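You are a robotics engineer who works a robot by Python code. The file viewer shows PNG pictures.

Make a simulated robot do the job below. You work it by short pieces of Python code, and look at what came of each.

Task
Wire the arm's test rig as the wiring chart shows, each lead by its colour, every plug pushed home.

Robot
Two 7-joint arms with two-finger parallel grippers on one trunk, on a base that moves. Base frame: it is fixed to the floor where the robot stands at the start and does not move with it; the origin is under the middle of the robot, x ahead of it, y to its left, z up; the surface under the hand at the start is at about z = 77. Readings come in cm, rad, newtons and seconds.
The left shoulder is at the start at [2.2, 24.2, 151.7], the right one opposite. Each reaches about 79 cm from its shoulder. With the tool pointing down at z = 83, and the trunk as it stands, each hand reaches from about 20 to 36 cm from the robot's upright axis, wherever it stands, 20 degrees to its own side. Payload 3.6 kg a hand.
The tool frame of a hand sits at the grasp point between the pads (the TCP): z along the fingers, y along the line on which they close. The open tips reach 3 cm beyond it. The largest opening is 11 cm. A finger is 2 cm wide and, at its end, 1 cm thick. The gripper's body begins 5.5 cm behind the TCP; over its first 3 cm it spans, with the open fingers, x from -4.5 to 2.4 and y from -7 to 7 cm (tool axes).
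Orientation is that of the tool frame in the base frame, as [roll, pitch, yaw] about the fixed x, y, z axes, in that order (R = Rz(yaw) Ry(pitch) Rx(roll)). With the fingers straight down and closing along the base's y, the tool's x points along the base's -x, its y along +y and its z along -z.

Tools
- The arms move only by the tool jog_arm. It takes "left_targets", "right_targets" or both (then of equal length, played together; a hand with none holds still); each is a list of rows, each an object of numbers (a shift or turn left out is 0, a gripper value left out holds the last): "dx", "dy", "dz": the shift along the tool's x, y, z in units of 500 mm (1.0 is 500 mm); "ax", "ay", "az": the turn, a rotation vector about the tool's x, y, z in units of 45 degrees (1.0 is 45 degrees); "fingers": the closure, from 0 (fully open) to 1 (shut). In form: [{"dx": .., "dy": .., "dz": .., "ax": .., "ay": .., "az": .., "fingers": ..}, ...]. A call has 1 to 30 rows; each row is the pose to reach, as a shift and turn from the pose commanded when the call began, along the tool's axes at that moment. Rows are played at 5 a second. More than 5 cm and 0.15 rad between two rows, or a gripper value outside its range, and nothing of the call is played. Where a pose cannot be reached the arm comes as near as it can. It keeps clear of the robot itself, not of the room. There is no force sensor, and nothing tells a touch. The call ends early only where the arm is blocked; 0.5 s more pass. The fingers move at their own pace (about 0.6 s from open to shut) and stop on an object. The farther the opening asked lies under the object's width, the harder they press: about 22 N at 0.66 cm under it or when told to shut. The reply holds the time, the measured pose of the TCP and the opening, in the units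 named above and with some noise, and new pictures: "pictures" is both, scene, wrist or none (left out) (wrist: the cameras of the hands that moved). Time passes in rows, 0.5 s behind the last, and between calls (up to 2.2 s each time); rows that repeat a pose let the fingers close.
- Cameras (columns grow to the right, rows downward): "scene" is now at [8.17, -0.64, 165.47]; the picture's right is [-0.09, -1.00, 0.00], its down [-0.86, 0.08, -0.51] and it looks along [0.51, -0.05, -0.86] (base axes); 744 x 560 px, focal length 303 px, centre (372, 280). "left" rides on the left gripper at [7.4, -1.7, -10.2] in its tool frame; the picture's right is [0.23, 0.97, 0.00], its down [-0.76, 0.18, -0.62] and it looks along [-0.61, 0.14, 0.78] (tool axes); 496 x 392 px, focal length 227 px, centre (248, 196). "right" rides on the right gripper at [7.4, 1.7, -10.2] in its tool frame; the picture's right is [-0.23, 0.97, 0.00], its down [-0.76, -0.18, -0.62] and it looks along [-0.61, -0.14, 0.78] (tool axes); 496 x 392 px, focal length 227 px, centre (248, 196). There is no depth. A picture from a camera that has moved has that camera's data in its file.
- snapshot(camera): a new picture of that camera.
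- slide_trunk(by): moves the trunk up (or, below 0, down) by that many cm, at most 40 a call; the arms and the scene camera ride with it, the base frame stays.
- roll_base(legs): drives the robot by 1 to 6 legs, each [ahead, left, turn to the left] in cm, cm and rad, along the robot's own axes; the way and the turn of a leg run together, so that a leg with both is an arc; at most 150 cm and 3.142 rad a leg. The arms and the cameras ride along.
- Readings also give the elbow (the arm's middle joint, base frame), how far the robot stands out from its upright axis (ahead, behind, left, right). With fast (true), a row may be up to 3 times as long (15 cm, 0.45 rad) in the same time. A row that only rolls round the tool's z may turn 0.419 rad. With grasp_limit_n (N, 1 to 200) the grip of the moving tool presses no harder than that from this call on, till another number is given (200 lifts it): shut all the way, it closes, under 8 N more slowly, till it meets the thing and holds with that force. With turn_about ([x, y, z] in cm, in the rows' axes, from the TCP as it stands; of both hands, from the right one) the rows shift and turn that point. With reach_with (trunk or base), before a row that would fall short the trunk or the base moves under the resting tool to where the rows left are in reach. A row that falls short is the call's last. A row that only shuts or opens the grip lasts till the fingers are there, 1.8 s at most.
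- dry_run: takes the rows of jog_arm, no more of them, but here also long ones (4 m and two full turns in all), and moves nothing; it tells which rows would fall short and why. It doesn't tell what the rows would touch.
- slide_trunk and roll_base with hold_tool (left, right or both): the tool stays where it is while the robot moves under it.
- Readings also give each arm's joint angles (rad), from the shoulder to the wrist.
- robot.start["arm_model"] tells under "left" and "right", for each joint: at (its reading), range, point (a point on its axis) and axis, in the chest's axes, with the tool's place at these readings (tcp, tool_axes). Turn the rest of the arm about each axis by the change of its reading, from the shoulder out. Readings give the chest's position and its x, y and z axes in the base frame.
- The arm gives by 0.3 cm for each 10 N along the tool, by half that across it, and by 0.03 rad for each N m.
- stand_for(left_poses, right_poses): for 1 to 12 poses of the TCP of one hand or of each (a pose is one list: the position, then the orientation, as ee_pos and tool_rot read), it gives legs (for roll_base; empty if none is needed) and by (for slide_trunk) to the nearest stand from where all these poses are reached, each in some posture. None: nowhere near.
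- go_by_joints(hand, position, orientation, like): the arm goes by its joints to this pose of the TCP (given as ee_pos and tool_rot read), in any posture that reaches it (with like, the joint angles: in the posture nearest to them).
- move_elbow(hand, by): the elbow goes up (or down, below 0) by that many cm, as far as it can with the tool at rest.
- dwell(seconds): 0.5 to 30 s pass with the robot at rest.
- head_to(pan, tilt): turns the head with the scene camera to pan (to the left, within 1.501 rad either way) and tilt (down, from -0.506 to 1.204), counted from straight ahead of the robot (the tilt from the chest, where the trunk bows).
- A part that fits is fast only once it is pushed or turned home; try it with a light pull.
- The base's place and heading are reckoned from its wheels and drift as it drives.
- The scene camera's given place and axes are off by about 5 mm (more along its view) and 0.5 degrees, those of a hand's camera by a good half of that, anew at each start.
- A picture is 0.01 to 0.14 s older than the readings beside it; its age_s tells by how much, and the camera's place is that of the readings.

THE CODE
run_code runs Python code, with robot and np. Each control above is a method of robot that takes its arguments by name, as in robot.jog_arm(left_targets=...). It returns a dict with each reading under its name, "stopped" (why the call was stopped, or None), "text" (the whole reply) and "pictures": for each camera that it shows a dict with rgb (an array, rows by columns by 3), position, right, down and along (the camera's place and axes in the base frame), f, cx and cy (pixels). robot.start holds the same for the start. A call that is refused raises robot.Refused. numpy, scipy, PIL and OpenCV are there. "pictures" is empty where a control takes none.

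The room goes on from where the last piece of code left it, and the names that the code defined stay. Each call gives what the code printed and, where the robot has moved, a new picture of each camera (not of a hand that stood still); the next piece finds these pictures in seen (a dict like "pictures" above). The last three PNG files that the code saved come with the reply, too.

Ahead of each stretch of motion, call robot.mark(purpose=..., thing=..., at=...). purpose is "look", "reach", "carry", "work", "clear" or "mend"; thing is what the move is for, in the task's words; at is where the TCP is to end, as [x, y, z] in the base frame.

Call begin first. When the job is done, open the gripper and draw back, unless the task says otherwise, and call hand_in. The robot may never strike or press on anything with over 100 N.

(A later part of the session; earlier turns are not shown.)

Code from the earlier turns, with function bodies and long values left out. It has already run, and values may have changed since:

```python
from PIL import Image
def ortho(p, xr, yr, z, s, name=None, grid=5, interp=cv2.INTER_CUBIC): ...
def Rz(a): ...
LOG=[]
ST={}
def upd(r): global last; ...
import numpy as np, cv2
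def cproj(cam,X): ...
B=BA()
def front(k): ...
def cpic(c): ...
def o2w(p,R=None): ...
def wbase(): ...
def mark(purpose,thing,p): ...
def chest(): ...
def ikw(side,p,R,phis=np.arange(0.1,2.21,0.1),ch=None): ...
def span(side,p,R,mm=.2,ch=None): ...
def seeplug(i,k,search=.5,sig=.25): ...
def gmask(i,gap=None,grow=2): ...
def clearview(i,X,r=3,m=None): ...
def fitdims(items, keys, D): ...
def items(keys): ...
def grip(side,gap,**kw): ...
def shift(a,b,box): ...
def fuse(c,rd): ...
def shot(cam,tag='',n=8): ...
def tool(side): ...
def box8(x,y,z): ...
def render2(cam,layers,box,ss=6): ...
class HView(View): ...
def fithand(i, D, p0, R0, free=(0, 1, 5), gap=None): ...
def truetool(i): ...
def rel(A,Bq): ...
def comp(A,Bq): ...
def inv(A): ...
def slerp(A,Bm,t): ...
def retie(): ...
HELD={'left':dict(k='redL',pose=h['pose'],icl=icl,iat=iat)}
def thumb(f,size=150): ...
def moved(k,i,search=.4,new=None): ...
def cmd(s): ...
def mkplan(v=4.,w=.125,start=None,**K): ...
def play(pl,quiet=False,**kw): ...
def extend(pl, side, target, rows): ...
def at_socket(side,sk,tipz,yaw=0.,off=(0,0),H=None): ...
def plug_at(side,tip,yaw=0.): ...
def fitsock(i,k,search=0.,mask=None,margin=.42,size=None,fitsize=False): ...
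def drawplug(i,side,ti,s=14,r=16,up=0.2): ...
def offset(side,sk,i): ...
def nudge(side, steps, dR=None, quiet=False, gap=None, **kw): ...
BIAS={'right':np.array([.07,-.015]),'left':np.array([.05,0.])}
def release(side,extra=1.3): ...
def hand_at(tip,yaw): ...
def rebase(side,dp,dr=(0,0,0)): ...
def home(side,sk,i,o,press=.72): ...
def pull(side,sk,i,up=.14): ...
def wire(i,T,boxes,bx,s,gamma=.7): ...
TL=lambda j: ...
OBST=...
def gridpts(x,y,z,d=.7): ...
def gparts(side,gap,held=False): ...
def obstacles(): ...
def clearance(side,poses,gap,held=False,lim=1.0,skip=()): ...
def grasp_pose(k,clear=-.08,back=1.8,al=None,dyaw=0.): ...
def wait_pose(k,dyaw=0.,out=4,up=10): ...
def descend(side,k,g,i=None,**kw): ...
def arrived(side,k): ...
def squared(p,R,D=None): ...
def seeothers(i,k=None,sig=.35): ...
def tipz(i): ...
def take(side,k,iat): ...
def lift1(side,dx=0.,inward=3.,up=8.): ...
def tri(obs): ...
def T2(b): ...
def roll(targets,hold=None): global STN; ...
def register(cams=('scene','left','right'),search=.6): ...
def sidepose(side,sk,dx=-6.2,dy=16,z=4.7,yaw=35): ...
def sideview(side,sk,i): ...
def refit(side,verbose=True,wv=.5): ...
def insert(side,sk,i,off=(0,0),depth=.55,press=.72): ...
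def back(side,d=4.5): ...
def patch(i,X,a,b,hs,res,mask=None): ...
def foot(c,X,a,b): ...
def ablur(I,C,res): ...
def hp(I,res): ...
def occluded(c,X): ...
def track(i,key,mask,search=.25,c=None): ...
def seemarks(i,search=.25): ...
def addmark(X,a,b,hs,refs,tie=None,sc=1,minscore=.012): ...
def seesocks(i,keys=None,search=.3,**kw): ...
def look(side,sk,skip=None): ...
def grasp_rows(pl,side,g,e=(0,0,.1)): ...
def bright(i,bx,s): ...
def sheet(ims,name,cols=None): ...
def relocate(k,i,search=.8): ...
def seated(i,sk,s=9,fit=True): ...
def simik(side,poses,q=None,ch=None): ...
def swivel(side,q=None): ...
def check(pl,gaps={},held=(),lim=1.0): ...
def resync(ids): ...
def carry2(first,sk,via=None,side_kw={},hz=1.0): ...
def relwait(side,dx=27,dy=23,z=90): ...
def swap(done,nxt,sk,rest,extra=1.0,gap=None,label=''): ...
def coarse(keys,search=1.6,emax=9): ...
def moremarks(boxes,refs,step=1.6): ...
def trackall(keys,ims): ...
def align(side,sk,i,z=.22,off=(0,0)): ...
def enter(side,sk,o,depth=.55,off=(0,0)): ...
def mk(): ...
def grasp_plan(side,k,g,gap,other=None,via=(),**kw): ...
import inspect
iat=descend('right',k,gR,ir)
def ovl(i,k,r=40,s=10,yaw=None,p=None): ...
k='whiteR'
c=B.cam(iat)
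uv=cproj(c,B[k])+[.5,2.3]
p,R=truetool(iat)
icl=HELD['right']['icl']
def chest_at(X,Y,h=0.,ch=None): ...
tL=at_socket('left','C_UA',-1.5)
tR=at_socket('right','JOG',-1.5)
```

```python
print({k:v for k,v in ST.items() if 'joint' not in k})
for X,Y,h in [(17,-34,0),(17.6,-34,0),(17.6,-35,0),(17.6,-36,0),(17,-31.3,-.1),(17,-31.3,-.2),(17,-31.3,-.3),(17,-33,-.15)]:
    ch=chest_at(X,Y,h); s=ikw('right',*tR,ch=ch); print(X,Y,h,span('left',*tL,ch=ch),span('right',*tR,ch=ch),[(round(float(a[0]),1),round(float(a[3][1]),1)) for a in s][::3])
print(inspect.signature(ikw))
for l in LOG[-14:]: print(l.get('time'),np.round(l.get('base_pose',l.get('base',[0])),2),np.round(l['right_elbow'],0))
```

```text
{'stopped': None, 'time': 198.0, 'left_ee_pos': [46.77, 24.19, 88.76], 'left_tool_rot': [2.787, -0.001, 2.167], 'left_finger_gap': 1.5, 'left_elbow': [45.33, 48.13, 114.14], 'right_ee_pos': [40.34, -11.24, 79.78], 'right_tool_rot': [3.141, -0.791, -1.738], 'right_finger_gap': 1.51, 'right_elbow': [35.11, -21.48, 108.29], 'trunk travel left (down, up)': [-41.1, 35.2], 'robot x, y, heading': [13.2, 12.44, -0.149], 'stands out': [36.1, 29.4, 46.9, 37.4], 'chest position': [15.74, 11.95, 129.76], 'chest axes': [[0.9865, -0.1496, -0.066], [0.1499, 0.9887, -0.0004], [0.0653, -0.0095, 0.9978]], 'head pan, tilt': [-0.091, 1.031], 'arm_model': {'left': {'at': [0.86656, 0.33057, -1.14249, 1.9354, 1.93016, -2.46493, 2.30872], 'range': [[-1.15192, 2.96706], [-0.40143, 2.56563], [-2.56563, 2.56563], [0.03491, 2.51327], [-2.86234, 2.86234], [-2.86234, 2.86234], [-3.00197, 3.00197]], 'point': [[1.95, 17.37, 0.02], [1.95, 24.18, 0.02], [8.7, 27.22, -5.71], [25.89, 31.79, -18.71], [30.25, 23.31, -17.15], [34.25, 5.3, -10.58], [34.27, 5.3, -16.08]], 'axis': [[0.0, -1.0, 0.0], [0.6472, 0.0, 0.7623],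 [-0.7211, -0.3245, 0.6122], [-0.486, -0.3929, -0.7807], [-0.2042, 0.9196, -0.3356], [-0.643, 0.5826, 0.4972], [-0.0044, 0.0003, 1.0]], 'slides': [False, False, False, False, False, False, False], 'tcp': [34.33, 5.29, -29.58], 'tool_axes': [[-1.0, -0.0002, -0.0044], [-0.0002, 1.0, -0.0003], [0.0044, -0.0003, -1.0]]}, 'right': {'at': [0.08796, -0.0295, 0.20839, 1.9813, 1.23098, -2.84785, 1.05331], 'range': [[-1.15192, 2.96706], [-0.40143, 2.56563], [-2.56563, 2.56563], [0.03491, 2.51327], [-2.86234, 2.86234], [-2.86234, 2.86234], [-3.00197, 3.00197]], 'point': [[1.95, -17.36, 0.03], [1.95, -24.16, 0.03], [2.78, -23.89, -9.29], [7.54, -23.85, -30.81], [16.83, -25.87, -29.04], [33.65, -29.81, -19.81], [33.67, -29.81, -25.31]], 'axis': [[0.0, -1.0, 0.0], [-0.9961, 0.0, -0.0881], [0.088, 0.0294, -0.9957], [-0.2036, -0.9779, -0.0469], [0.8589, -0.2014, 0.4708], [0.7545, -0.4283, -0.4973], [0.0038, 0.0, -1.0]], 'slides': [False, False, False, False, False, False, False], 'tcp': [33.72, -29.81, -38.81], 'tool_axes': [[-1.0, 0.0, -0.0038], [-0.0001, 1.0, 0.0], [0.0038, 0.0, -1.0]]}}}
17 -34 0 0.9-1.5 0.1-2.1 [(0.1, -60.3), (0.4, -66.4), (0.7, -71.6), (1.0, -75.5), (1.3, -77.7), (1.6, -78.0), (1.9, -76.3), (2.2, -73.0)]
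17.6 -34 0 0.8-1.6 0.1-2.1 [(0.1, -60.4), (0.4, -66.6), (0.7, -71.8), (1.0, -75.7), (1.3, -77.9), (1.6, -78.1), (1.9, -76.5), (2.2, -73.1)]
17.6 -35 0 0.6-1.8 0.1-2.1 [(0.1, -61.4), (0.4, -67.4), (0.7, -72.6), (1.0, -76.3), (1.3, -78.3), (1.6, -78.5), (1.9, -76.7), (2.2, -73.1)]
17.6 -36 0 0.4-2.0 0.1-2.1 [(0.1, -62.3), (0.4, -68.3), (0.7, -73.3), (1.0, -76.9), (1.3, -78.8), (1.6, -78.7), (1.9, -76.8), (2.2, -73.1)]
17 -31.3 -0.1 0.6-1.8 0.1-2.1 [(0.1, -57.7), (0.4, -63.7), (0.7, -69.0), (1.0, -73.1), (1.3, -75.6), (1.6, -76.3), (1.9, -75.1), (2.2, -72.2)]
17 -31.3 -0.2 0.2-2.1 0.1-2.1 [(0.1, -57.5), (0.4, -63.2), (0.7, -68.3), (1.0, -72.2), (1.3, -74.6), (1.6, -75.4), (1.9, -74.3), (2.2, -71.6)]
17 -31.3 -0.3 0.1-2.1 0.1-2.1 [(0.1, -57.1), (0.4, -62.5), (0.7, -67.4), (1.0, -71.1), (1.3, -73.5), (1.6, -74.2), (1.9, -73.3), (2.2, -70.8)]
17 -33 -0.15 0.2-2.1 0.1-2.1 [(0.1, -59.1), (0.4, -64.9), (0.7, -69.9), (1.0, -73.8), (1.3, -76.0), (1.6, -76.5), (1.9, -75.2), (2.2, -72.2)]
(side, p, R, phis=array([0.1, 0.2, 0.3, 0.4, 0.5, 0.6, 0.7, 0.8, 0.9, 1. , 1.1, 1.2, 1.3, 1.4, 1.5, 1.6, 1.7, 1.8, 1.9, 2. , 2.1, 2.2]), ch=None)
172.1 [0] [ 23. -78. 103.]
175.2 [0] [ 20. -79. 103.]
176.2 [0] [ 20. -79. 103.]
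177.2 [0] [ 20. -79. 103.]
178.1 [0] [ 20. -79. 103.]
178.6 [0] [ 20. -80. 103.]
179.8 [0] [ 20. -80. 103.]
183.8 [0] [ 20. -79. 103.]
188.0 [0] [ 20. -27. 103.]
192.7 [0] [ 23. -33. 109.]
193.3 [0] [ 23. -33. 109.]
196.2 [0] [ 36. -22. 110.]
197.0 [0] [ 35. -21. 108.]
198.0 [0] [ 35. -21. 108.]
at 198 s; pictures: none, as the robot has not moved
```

```python
b=wbase(); cR=cmd('right'); cL=cmd('left'); print(cL[0],cR[0])
tl=plug_at('left',(b[0]+45,b[1]+5,89),-np.radians(15)); tr=plug_at('right',(b[0]+45,b[1]-21,89),np.radians(20))
pl=mkplan(right=[(cR[0]+[0,.2,3],cR[1]),(cR[0]+[3,1,9],slerp(cR[1],tr[1],.35)),tr],left=[tl],dl=3)
print(check(pl,held=('left','right')),len(pl['left']['poses']))
print([round(float(np.linalg.norm(comp(a,HELD['left']['pose'])[0]-comp(c,HELD['right']['pose'])[0])),1) for a,c in zip(pl['left']['poses'],pl['right']['poses'])])
q=simik('right',pl['right']['poses'])[-1][0]; qL=simik('left',pl['left']['poses'])[-1][0]
for X,Y,h in [(17.6,-35.3,0),(16.5,-32.5,-.12),(16,-31,-.2)]:
    ch=chest_at(X,Y,h); M=comp((np.r_[X,Y,0],Rz(h)),inv((np.r_[b[:2],0],Rz(b[2]))))
    for s,q0,t0,t1 in(('right',q,tr,tR),('left',qL,tl,tL)):
        t0=comp(M,t0); P=[(t0[0]*(1-t)+t1[0]*t,slerp(t0[1],t1[1],t)) for t in np.linspace(0,1,10)]
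        S_=simik(s,P,q0,ch); print(X,Y,h,s,[round(float(v[1][1]),1) for v in S_][::3],round(swivel(s,S_[-1][0]),2),round(min(v[3] for v in S_),2))
```

```text
[41.866 30.584 88.753] [40.884 -5.578 79.424]
  left clear {} span 0.1-2.1
  right clear {('fing', 'table'): (0.55, 0), ('plug', 'table'): (0.57, 0)} span 0.1-2.0
  hands apart 8.2
18 rows: every row is in reach
   left elbow end [ 36.  51. 111.] Y range 51.0 54.0 zmin 111.0 margin 0.38 phi 1.28
   right elbow end [ 25. -36. 115.] Y range -36.0 -17.0 zmin 109.0 margin 0.37 phi 1.44
True 18
[41.4, 40.7, 40.2, 39.5, 38.3, 36.9, 35.6, 34.4, 33.3, 32.3, 31.3, 30.3, 29.3, 28.4, 27.5, 26.7, 26.2, 26.0]
17.6 -35.3 0 right [-85.1, -82.9, -80.4, -77.7] 1.14 0.39
17.6 -35.3 0 left [1.9, -3.4, -9.5, -17.6] 1.22 0.29
16.5 -32.5 -0.12 right [-83.7, -81.1, -78.2, -74.9] 1.15 0.39
16.5 -32.5 -0.12 left [1.3, -3.4, -9.1, -16.8] 1.22 0.34
16 -31 -0.2 right [-82.7, -79.9, -76.7, -73.0] 1.14 0.39
16 -31 -0.2 left [0.3, -3.8, -9.0, -16.1] 1.22 0.4
at 198 s; pictures: scene
```

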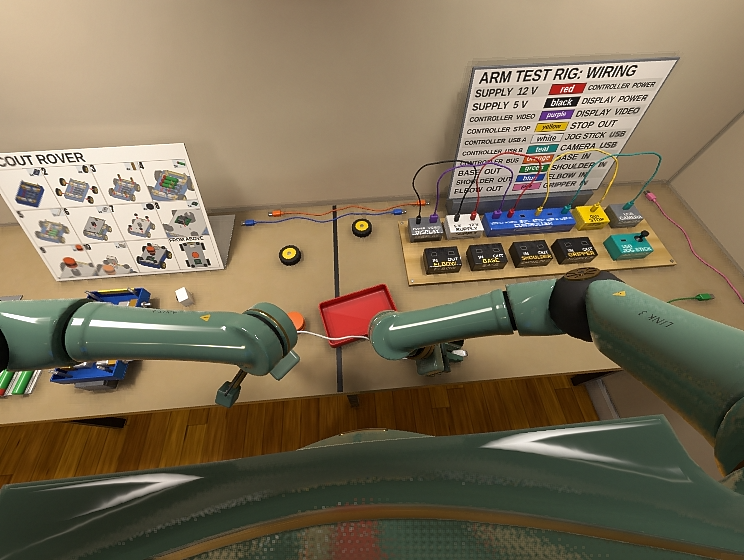

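```python
mark('carry','white lead',tr[0]); play(pl)
print(swivel('right'))
s=ikw('right',*cmd('right')); print([(round(float(a[0]),1),round(float(a[1]),2),a[3].round(0).tolist()) for a in s][:12])
```

```text
left at [53.12 19.66 92.86] err [-0.13  0.13 -0.02] [ 0.003 -0.004 -0.001] gap 1.5 q [ 0.89  0.53 -1.57  2.    0.5  -1.53  1.82] elb [ 36.  52. 110.] t 202.6
right at [53.35 -7.62 93.41] err [0.04 0.22 0.2 ] [-0.    -0.     0.004] gap 1.52 q [ 0.6   1.04 -1.21  2.13  0.46 -0.99  1.31] elb [ 26. -36. 115.] t 202.6
1.4426559767093095
[(0.1, 0.38, [13.0, -13.0, 98.0]), (0.2, 0.38, [13.0, -15.0, 99.0]), (0.3, 0.38, [13.0, -18.0, 99.0]), (0.4, 0.38, [14.0, -20.0, 100.0]), (0.5, 0.38, [14.0, -22.0, 101.0]), (0.6, 0.38, [15.0, -24.0, 102.0]), (0.7, 0.38, [16.0, -26.0, 103.0]), (0.8, 0.38, [17.0, -28.0, 104.0]), (0.9, 0.38, [18.0, -30.0, 105.0]), (1.0, 0.38, [19.0, -32.0, 107.0]), (1.1, 0.38, [20.0, -33.0, 108.0]), (1.2, 0.38, [22.0, -34.0, 110.0])]
at 203 s; pictures: scene, right, left
```

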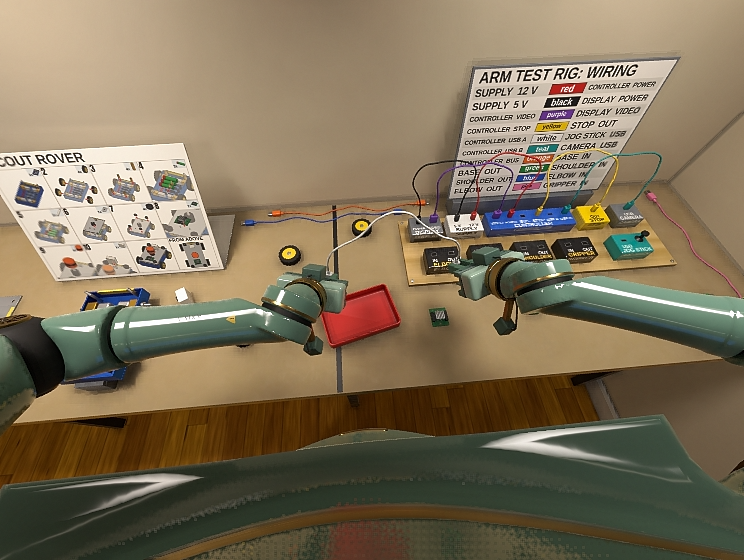

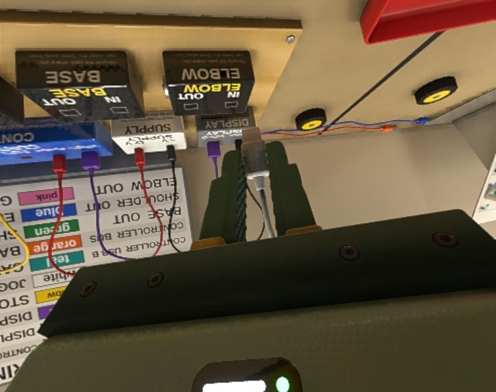

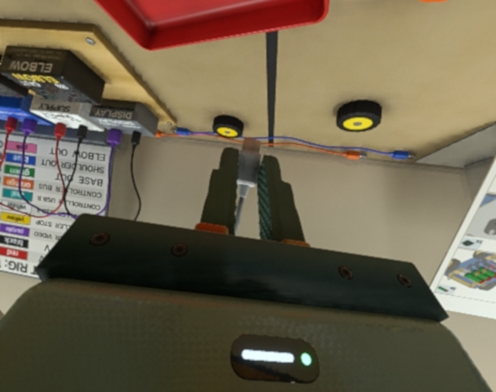

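```python
idsBO=register(('scene','left','right'),.4); print(idsBO)
r=upd(robot.move_elbow(hand='right',by=-14)); print(swivel('right'),o2w(ST['right_elbow']),ST['stands out'],(tool('right')[0]-cmd('right')[0]).round(2))
```

```text
st [-0.635 -0.376  0.154] [0.033 0.055 0.001] base [10.494 13.946  0.005] [(134, 9, np.float64(0.08)), (135, 5, np.float64(0.17)), (136, 17, np.float64(0.06))]
[134, 135, 136]
0.5336052858643531 [ 14.608 -23.203 100.88 ] [45.6, 29.4, 43.1, 43.8] [-0.08  0.04  0.15]
at 204 s; pictures: scene
```

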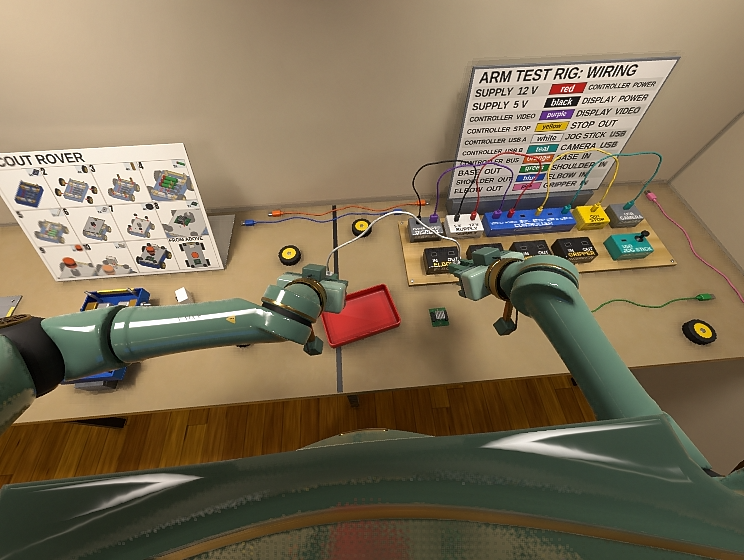

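```python
mark('carry','white lead',cmd('left')[0]+[7,-49.4,0])
r=roll([(10.5,-8,0),(17.4,-35.5,0)])
j,out=coarse(['greenR','pinkR','pinkL','greenL','blueR','orangeR','blueL','orangeL'])
```

```text
legs [[-0.05, -21.95, -0.01], [6.9, -27.5, 0.0]] base [ 17.554 -36.407   0.005] t 208.2
greenR [-0.41  0.1 ] -0.07 3.5 [25 52 21]
pinkR [-0.61  0.13] -0.02 6.6 [177 103 118]
pinkL [-0.46 -0.12] 0.01 3.8 [193  97 121]
greenL [-0.15  0.02] 0.0 7.1 [47 78 46]
blueR [-0.02 -0.25] -0.03 16.6 [ 84 110 182]
orangeR [-0.09  0.16] -0.06 7.9 [243 128  69]
blueL [ 0.25 -0.18] -0.01 5.6 [ 84 109 173]
orangeL [ 0.23 -0.15] -0.01 7.5 [212  98  36]
at 208 s; pictures: scene, right, left
```

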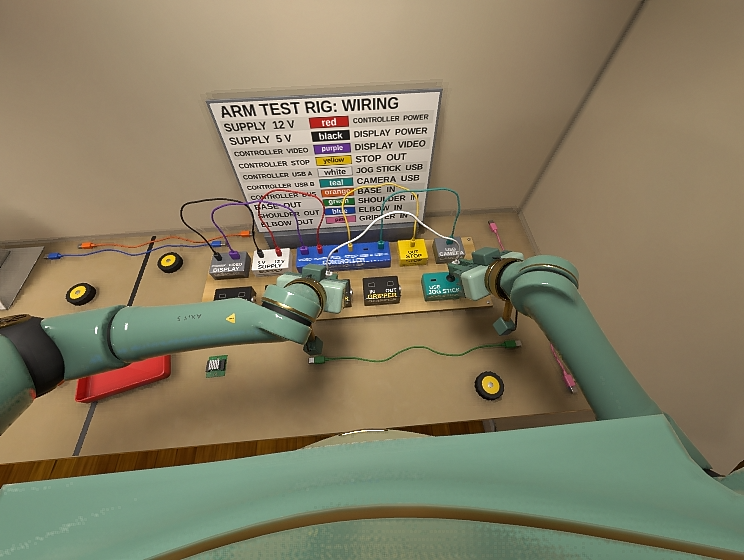

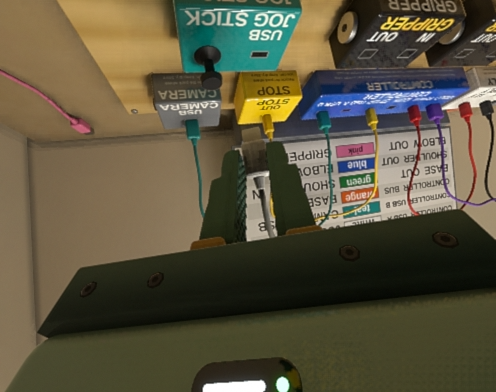

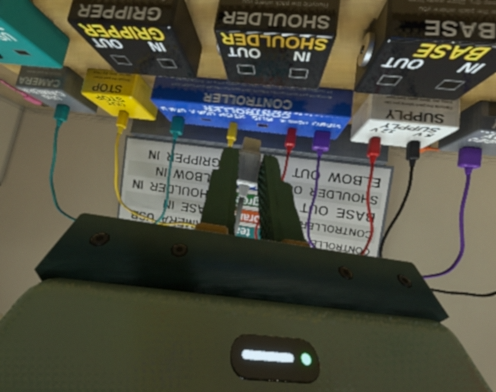

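```python
for f in out:
    if f['e']<8 and f['k'] in('greenR','pinkL','greenL','blueL','orangeL','orangeR'): B.obs[(j,f['k'])]=(*f['uv'],.4)
B.solve(it=4,cov=False,verbose=False)
ids=register(('left','right'),.4); resync(ids)
pl,hov=carry2('left','C_UA',side_kw=dict(dx=-7.5,dy=15,z=6))
print(check(pl,held=('left','right')),len(pl['left']['poses']))
print(clearance('left',[at_socket('left','C_UA',-.9)],1.5,False,1.5),clearance('left',[at_socket('left','C_UA',-.9)],2.5,False,1.5))
```

```text
st [-0.61 -0.78  0.16] [0.058 0.067 0.001] base [ 17.793 -36.702   0.011] [(138, 33, np.float64(0.06)), (139, 35, np.float64(0.06))]
  left clear {('plug', 'boxC'): (0.99, 6)} span 0.3-2.1
  right clear {} span 0.1-2.1
  hands apart 7.7
7 rows: every row is in reach
   left elbow end [ 46. -16. 110.] Y range -16.0 -0.0 zmin 108.0 margin 0.38 phi 1.2
   right elbow end [ 28. -75. 102.] Y range -75.0 -74.0 zmin 101.0 margin 0.4 phi 0.65
True 7
{('fing', 'boxC'): (0.17, 0), ('fing', 'plugC_STOP'): (1.09, 0), ('fing', 'plugC_UB'): (0.91, 0)} {('fing', 'boxC'): (0.17, 0), ('fing', 'plugC_STOP'): (0.76, 0), ('fing', 'plugC_UB'): (0.71, 0)}
at 208 s; pictures: scene
```

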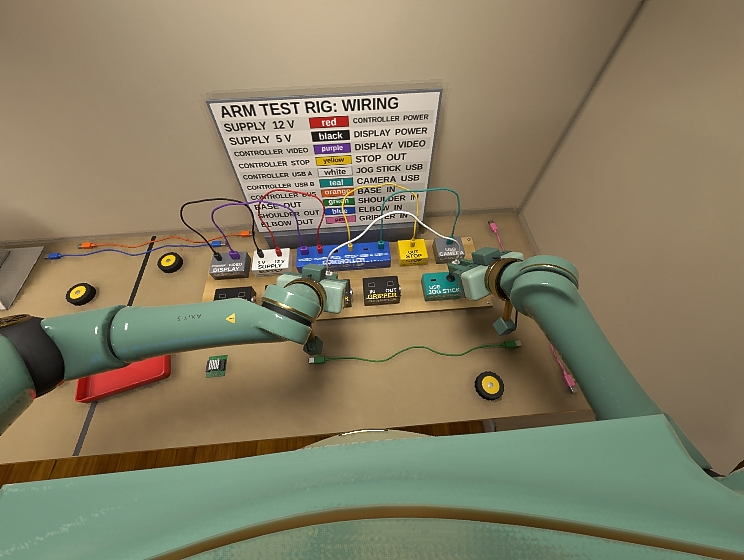

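```python
mark('carry','white lead to CONTROLLER USB A',hov[0]); play(pl)
i,o,R=look('left','C_UA',skip=())
j=sideview('left','C_UA',i)
```

```text
left at [ 72.97 -39.88  86.6 ] err [-0.03  0.05 -0.14] [ 0.002  0.001 -0.005] gap 1.5 q [ 0.94 -0.02 -1.52  1.06  0.46 -1.26  1.82] elb [ 46. -16. 110.] t 210.2
right at [ 65.61 -56.23  92.21] err [-0.18  0.01  0.13] [0.005 0.001 0.001] gap 1.52 q [ 0.17  0.51 -0.34  1.88  0.98 -1.18  0.14] elb [ 28. -75. 102.] t 210.2
140 tip-socket [0.012 0.183 0.902] axis [-0.001  0.002] yaw -0.004 n 1 16 res [0.06 0.2 ] cmd-true [ 0.084 -0.136  0.108]
side n 30 px per cm in X [-5.6  3.4] now [0.011 0.184 0.904]
at 211 s; pictures: scene, right, left, a.png
```

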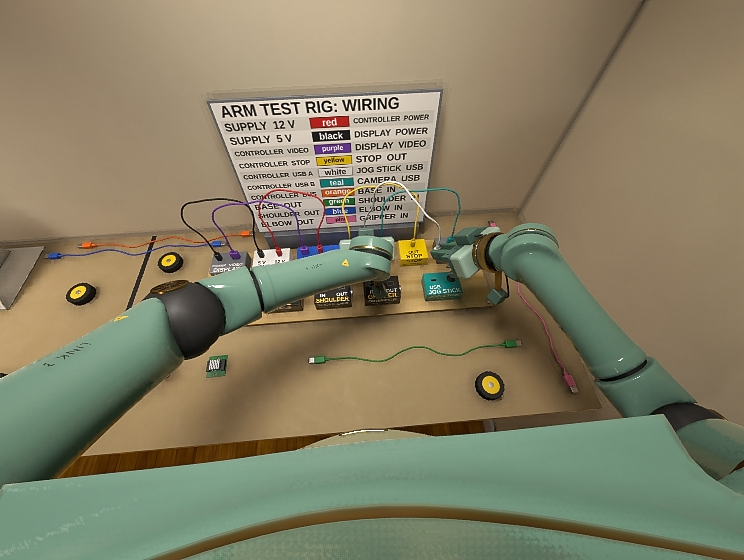

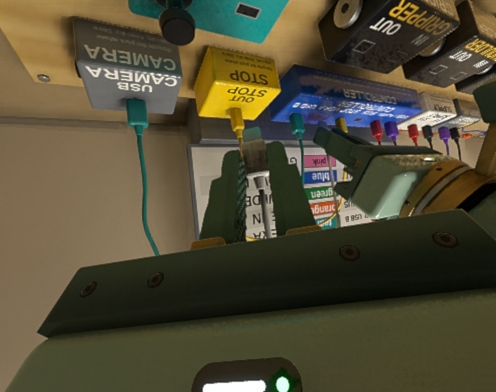

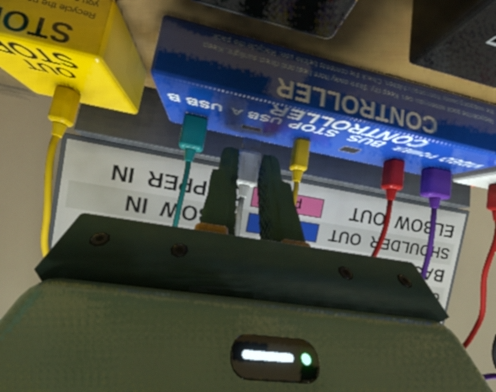

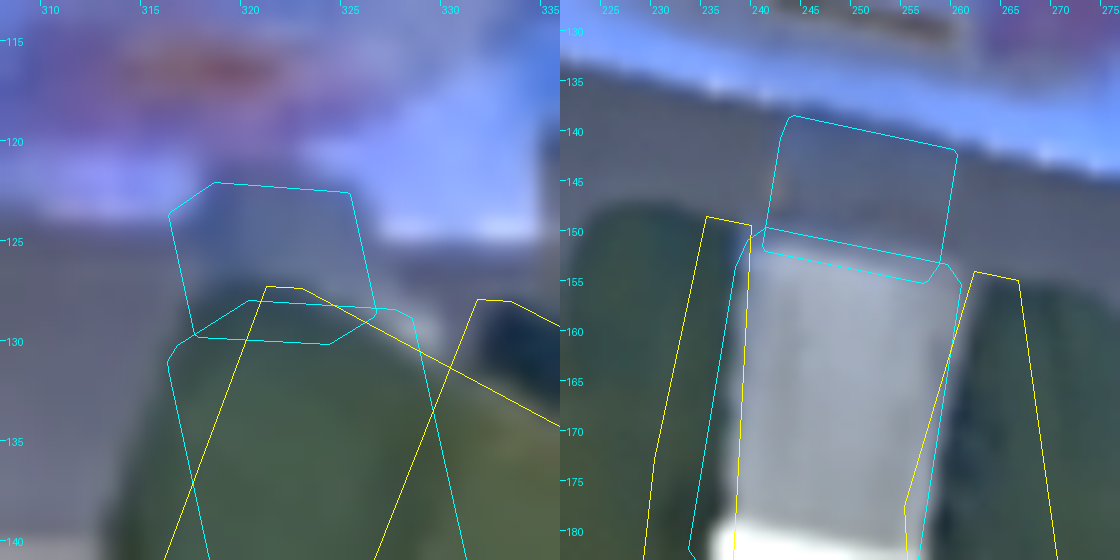

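```python
mark('work','white lead into CONTROLLER USB A',at_socket('left','C_UA',-.9)[0])
i=align('left','C_UA',i)
j=sideview('left','C_UA',i)
```

```text
142 tip-socket [0.292 0.009 0.257] axis [-0.     0.003] yaw -0.003 n 1 14 res [0.04 0.14] cmd-true [-0.061 -0.097  0.072]
side n 27 px per cm in X [-5.6  3.4] now [0.292 0.009 0.258]
at 211 s; pictures: scene, left, a.png
```

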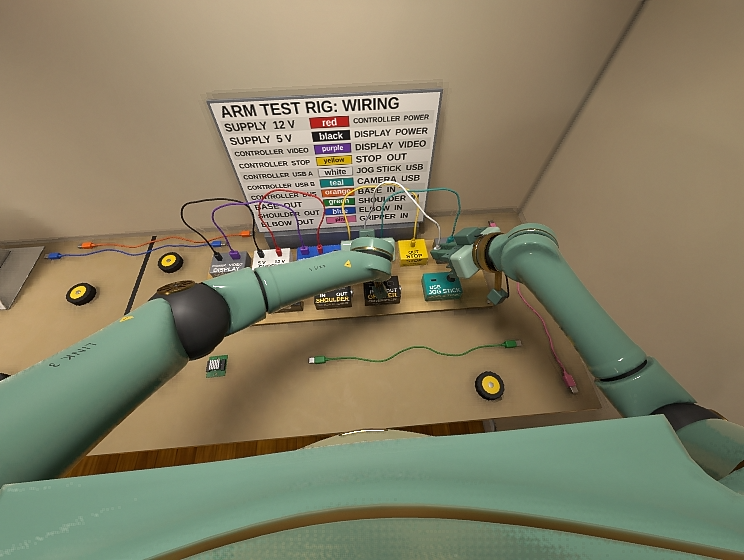

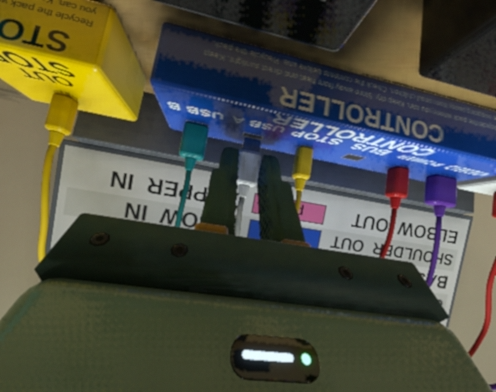

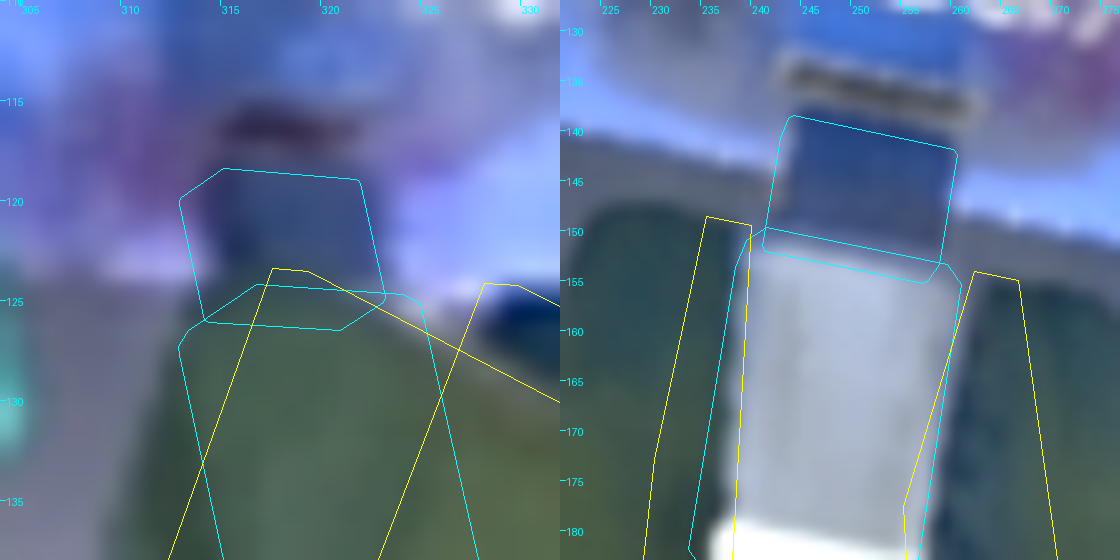

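```python
o,R=offset('left','C_UA',i); d=np.r_[np.array(BIAS['left'])-o[:2],-.05]; nudge('left',[d,d],quiet=True); i,o,R=look('left','C_UA')
if np.abs(o[:2]-BIAS['left']).max()<.1: i,o,ok=insert('left','C_UA',i)
```

```text
144 tip-socket [ 0.019 -0.088  0.184] axis [-0.     0.002] yaw -0.004 n 1 14 res [0.05 0.22] cmd-true [ 0.06  -0.004  0.095]
at 212 s; pictures: scene
```

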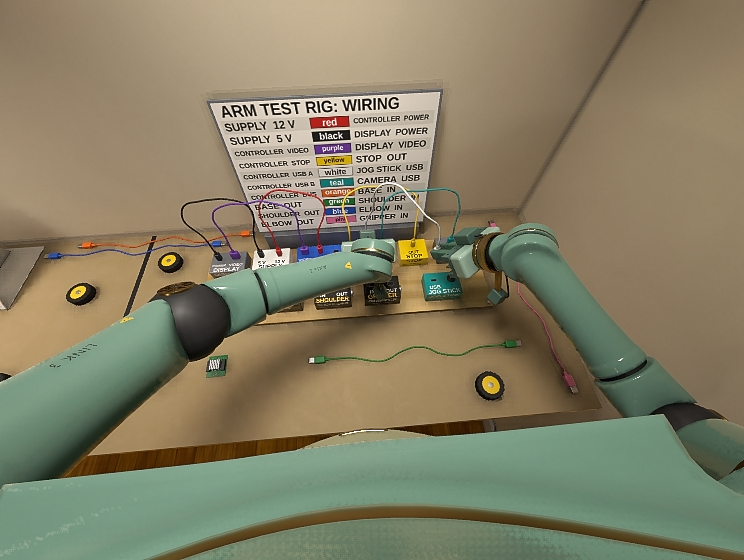

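```python
i,o,ok=insert('left','C_UA',i,off=(-.055,-.035))
```

```text
145 tip-socket [ 0.142  0.011 -0.247] axis [0.003 0.001] yaw -0.005 n 1 13 res [0.04 0.17] cmd-true [ 0.072 -0.055 -0.201]
146 tip-socket [ 0.143 -0.021 -0.839] axis [0.007 0.004] yaw -0.001 n 1 11 res [0.04 0.31] cmd-true [ 0.279  0.003 -0.609]
147 tip-socket [ 0.128 -0.022 -0.827] axis [-0.008  0.002] yaw -0.003 n 1 11 res [0.05 0.24] cmd-true [ 0.    -0.012  0.189]
HOME
at 215 s; pictures: scene, left, a.png
```

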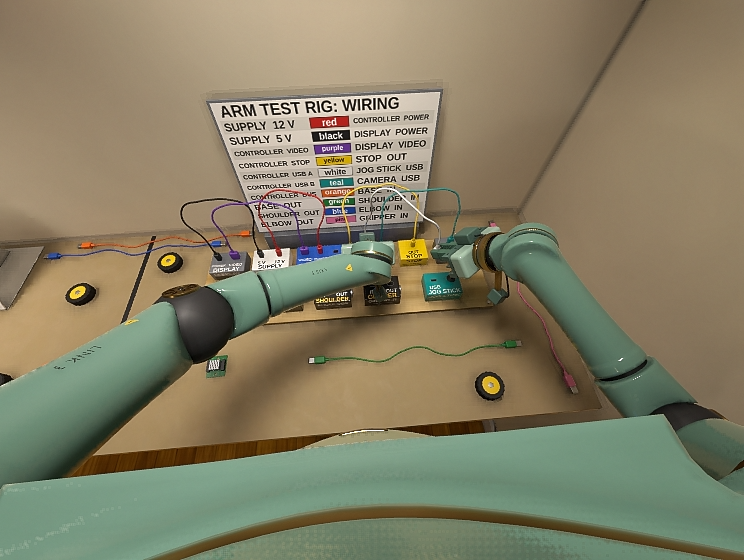

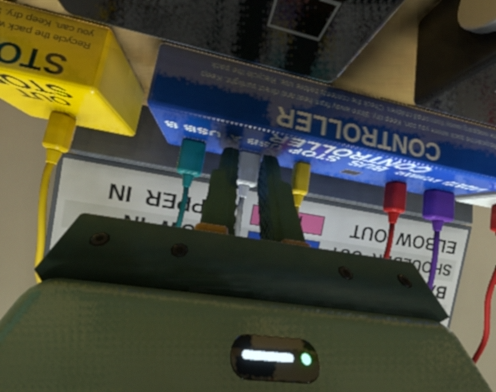

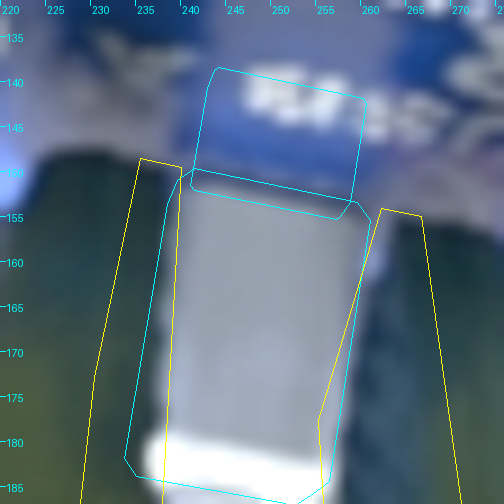

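```python
rest=plug_at('left',B['JOG']+[-5,17,8],-np.radians(35))
hov=at_socket('right','JOG',.9,off=BIAS['right'])
bk=back('left'); mid=(bk[0]+[-4,1,3],slerp(bk[1],rest[1],.3))
print(cmd('right')[0],hov[0],rest[0],bk[0])
pl=mkplan(left=[bk,mid,rest],right=[(hov[0]+[-.6,0,3.5],slerp(cmd('right')[1],hov[1],.9)),(hov[0]+[-.1,0,1.],hov[1]),hov],dr=5,v=3.5)
print(check(pl,{'left':2.4},held=('right',),lim=1.5))
print(clearance('right',[at_socket('right','JOG',-.9)],1.5,False,1.5),clearance('right',[at_socket('right','JOG',-.9)],2.4,False,1.5))
# where is the stick?
for ii in (139,141): 
    c=B.cam(ii); print(ii,B.im[ii]['name'])
c=B.cam(139); im=c['rgb'].astype(np.uint8).copy(); im=cv2.resize(im,None,fx=3,fy=3,interpolation=cv2.INTER_CUBIC)
b_=OBST['stick']; V=box8(*b_)[0]; cv2.polylines(im,[cv2.convexHull(np.round(cproj(c,V)*3).astype(np.int32))],True,(255,255,0),1); Image.fromarray(im[:500,300:1100]).save('a.png')
```

```text
[ 65.793 -56.143  92.075] [ 62.503 -55.138  86.978] [ 57.851 -36.818  93.735] [ 69.87  -39.967  88.705]
  left clear {('fing', 'boxC'): (0.82, 0), ('fing', 'plugC_STOP'): (1.1, 0), ('fing', 'plugC_UB'): (0.73, 0), ('fing', 'plugC_UA'): (0.39, 0)} span 0.1-2.1
  right clear {('fing', 'stick'): (1.15, 11), ('plug', 'boxJ'): (0.9, 12)} span 0.1-2.0
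  hands apart 7.4
13 rows: every row is in reach
   left elbow end [ 45.  -1. 111.] Y range -17.0 -1.0 zmin 109.0 margin 0.36 phi 1.3
   right elbow end [ 22. -64.  98.] Y range -75.0 -64.0 zmin 98.0 margin 0.5 phi 0.14
True
{('fing', 'stick'): (0.56, 0), ('fing', 'boxJ'): (0.51, 0)} {('fing', 'stick'): (0.21, 0), ('fing', 'boxJ'): (0.51, 0)}
139 right
141 right
at 215 s; pictures: scene, a.png
```

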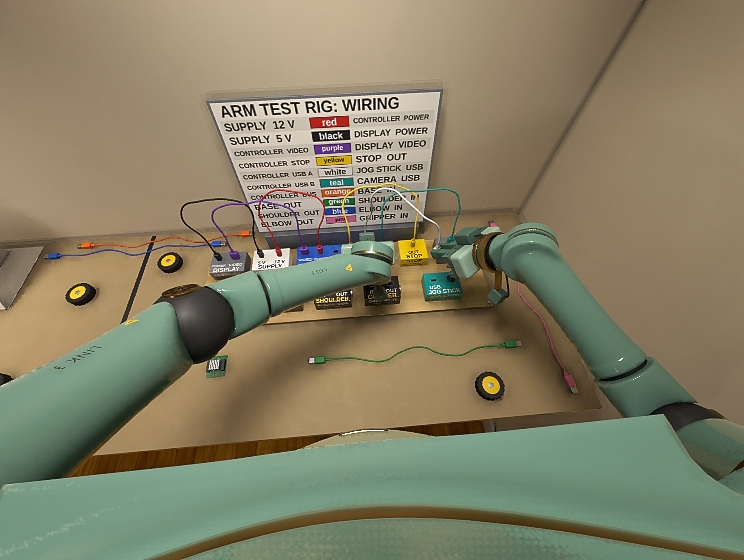

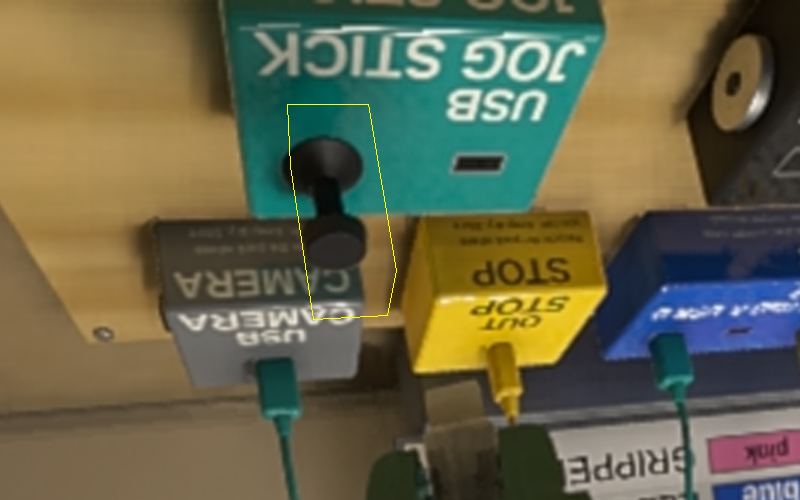

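```python
mark('clear','white lead',rest[0]); release('left',.9)
bk=back('left'); mid=(bk[0]+[-4,1,3],slerp(bk[1],rest[1],.3))
pl=mkplan(left=[bk,mid,rest],right=[(hov[0]+[-.6,0,3.5],slerp(cmd('right')[1],hov[1],.9)),(hov[0]+[-.1,0,1.],hov[1]),hov],dr=5,v=3.5)
mark('carry','white lead to JOG STICK USB',hov[0]); play(pl)
i,o,R=look('right','JOG',skip=())
j=sideview('right','JOG',i)
sheet([seated(j,'C_UA'),seated(j,'C_UB'),seated(i,'C_UA'),seated(i,'C_UB')],'b.png')
```

```text
gap 2.39
left at [ 57.8  -36.99  93.86] err [-0.05 -0.17  0.12] [0.    0.001 0.001] gap 2.39 q [ 0.99  0.48 -1.67  2.    0.52 -1.29  1.55] elb [ 45.  -1. 112.] t 219.0
right at [ 62.44 -55.01  87.2 ] err [-0.06  0.13  0.22] [-0.001  0.001  0.002] gap 1.52 q [-0.06  0.12 -0.28  1.9   0.15 -1.18  0.69] elb [ 22. -64.  98.] t 219.0
148 tip-socket [0.023 0.064 1.163] axis [-0. -0.] yaw 0.002 n 1 15 res [0.06 0.33] cmd-true [ 0.045 -0.077 -0.256]
side n 21 px per cm in X [6.3 4. ] now [0.027 0.064 1.161]
at 219 s; pictures: scene, right, left, a.png, b.png
```

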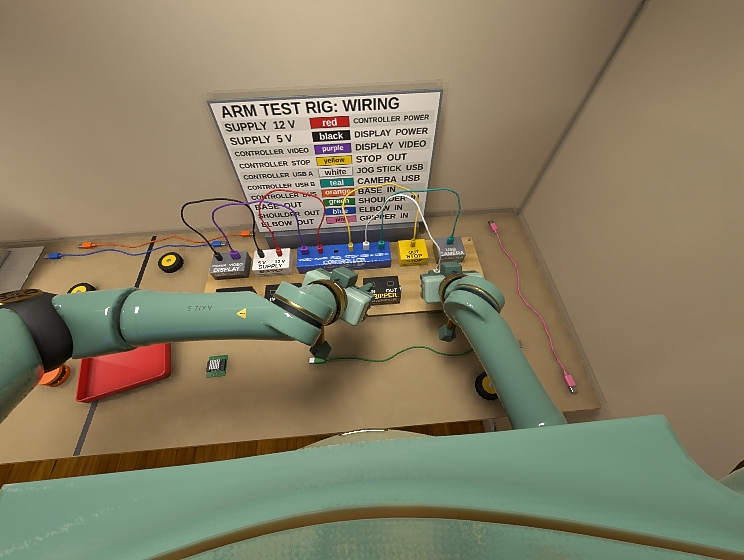

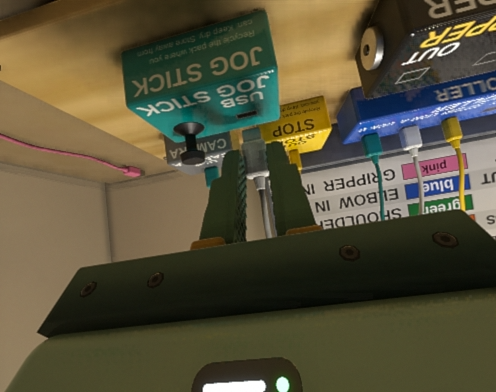

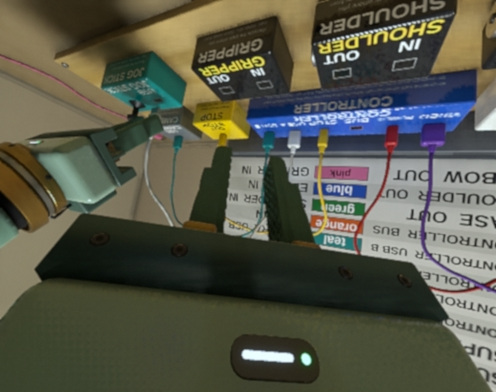

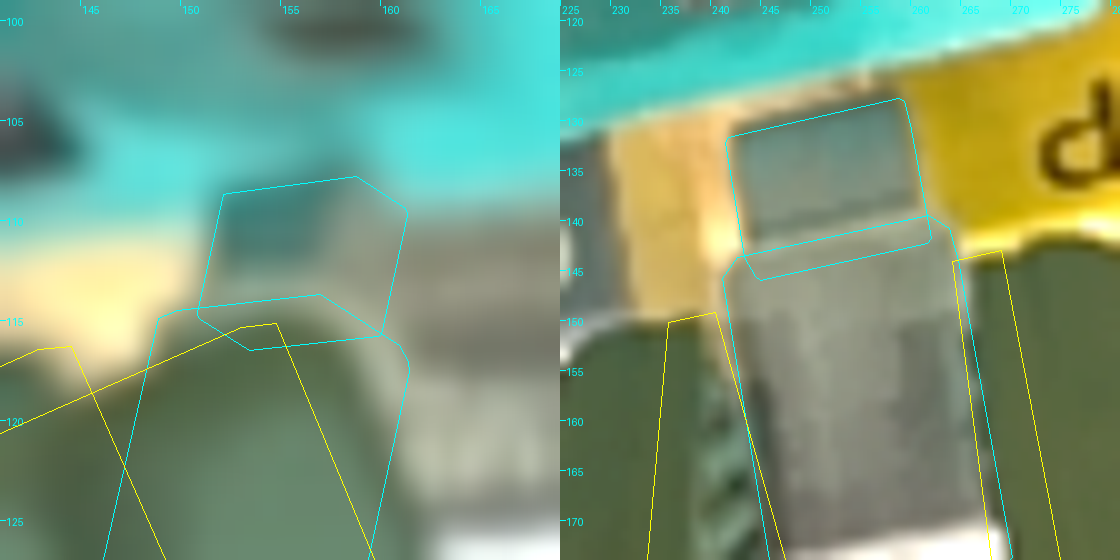

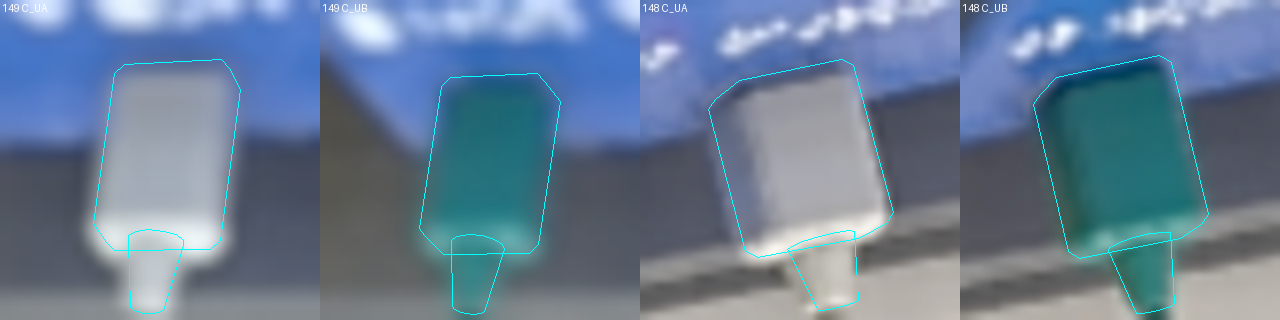

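```python
mark('work','white lead into JOG STICK USB',at_socket('right','JOG',-.9)[0])
i=align('right','JOG',i,z=.25)
j=sideview('right','JOG',i)
```

```text
150 tip-socket [ 0.094 -0.099  0.183] axis [-0.001 -0.001] yaw 0.003 n 1 15 res [0.04 0.19] cmd-true [ 0.025  0.016 -0.191]
side n 21 px per cm in X [6.3 4. ] now [ 0.098 -0.099  0.181]
at 220 s; pictures: scene, right, a.png
```

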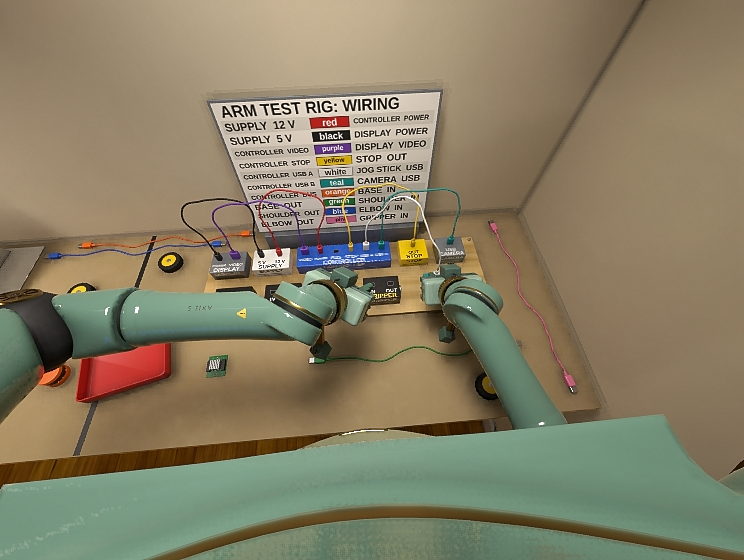

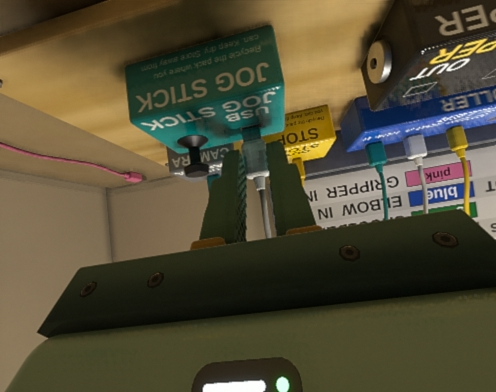

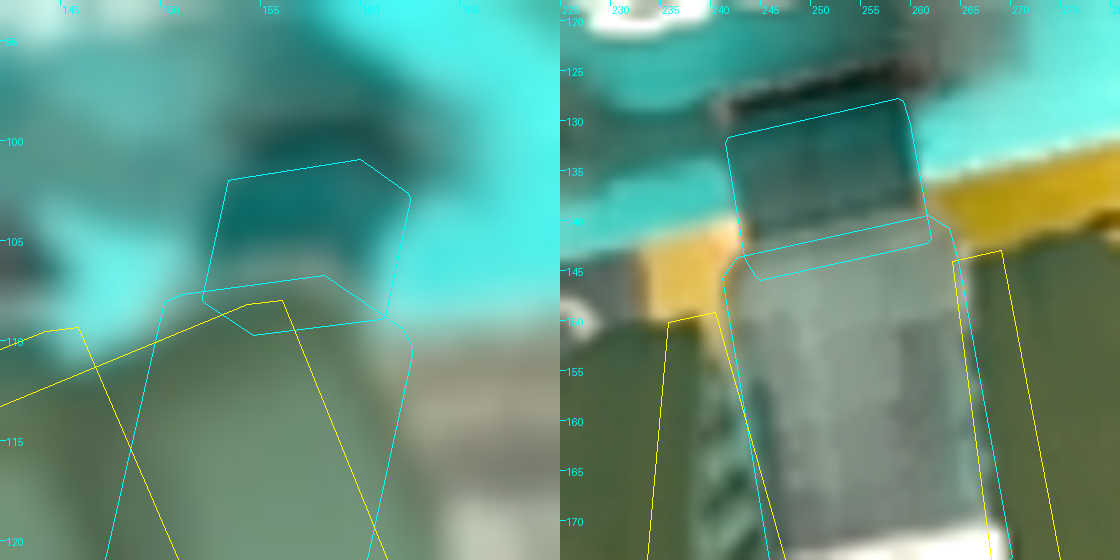

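```python
i,o,ok=insert('right','JOG',i,off=(0,-.035))
```

```text
152 tip-socket [ 0.102  0.02  -0.218] axis [ 0.009 -0.   ] yaw 0.002 n 1 13 res [0.05 0.17] cmd-true [ 0.109 -0.038 -0.501]
153 tip-socket [ 0.128  0.006 -0.848] axis [ 0.015 -0.003] yaw 0.0 n 0 7 res [0.05 0.1 ] cmd-true [ 0.226 -0.037 -0.879]
154 tip-socket [ 0.105  0.015 -0.843] axis [ 0.001 -0.003] yaw 0.001 n 1 9 res [0.07 0.19] cmd-true [-0.034 -0.048 -0.089]
HOME
at 223 s; pictures: scene, right, a.png
```

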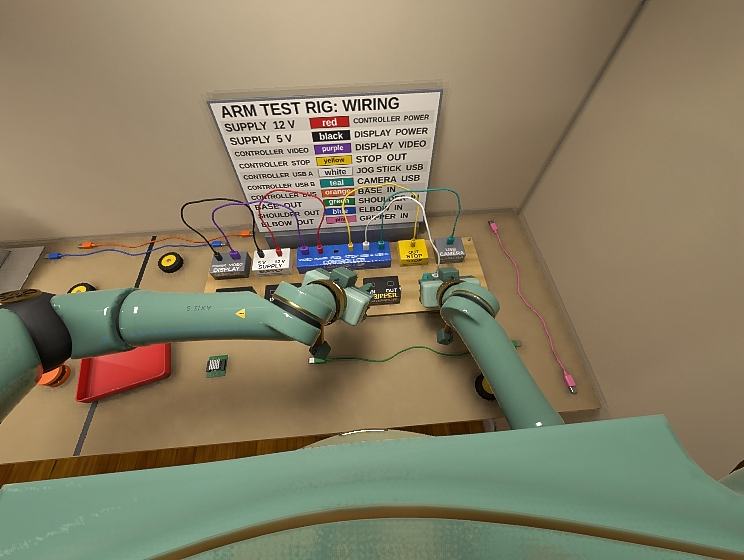

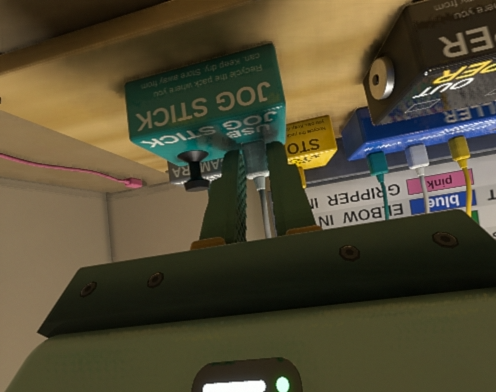

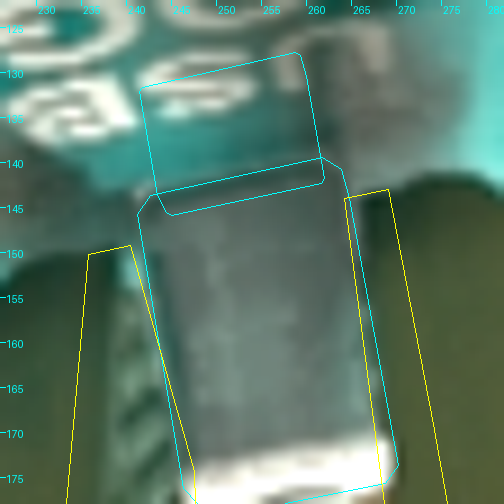

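```python
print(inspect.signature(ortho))
ims=[]
for ii in (134,135,136):
    ortho(cpic(B.cam(ii)),(72,90),(-16,52),77.25,26,f'o{ii}.png')
    ims.append(Image.open(f'o{ii}.png'))
print(ims[0].size)
sheet(ims,'a.png',1)
jj=shot('scene'); seesocks(jj); seeothers(jj); B.solve(it=3,cov=False,verbose=False)
ortho(cpic(B.cam(jj)),(33,91),(-88,-20),77.25,22,'b.png')
```

```text
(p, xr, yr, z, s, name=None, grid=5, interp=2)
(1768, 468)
at 223 s; pictures: o136.png, a.png, b.png
```

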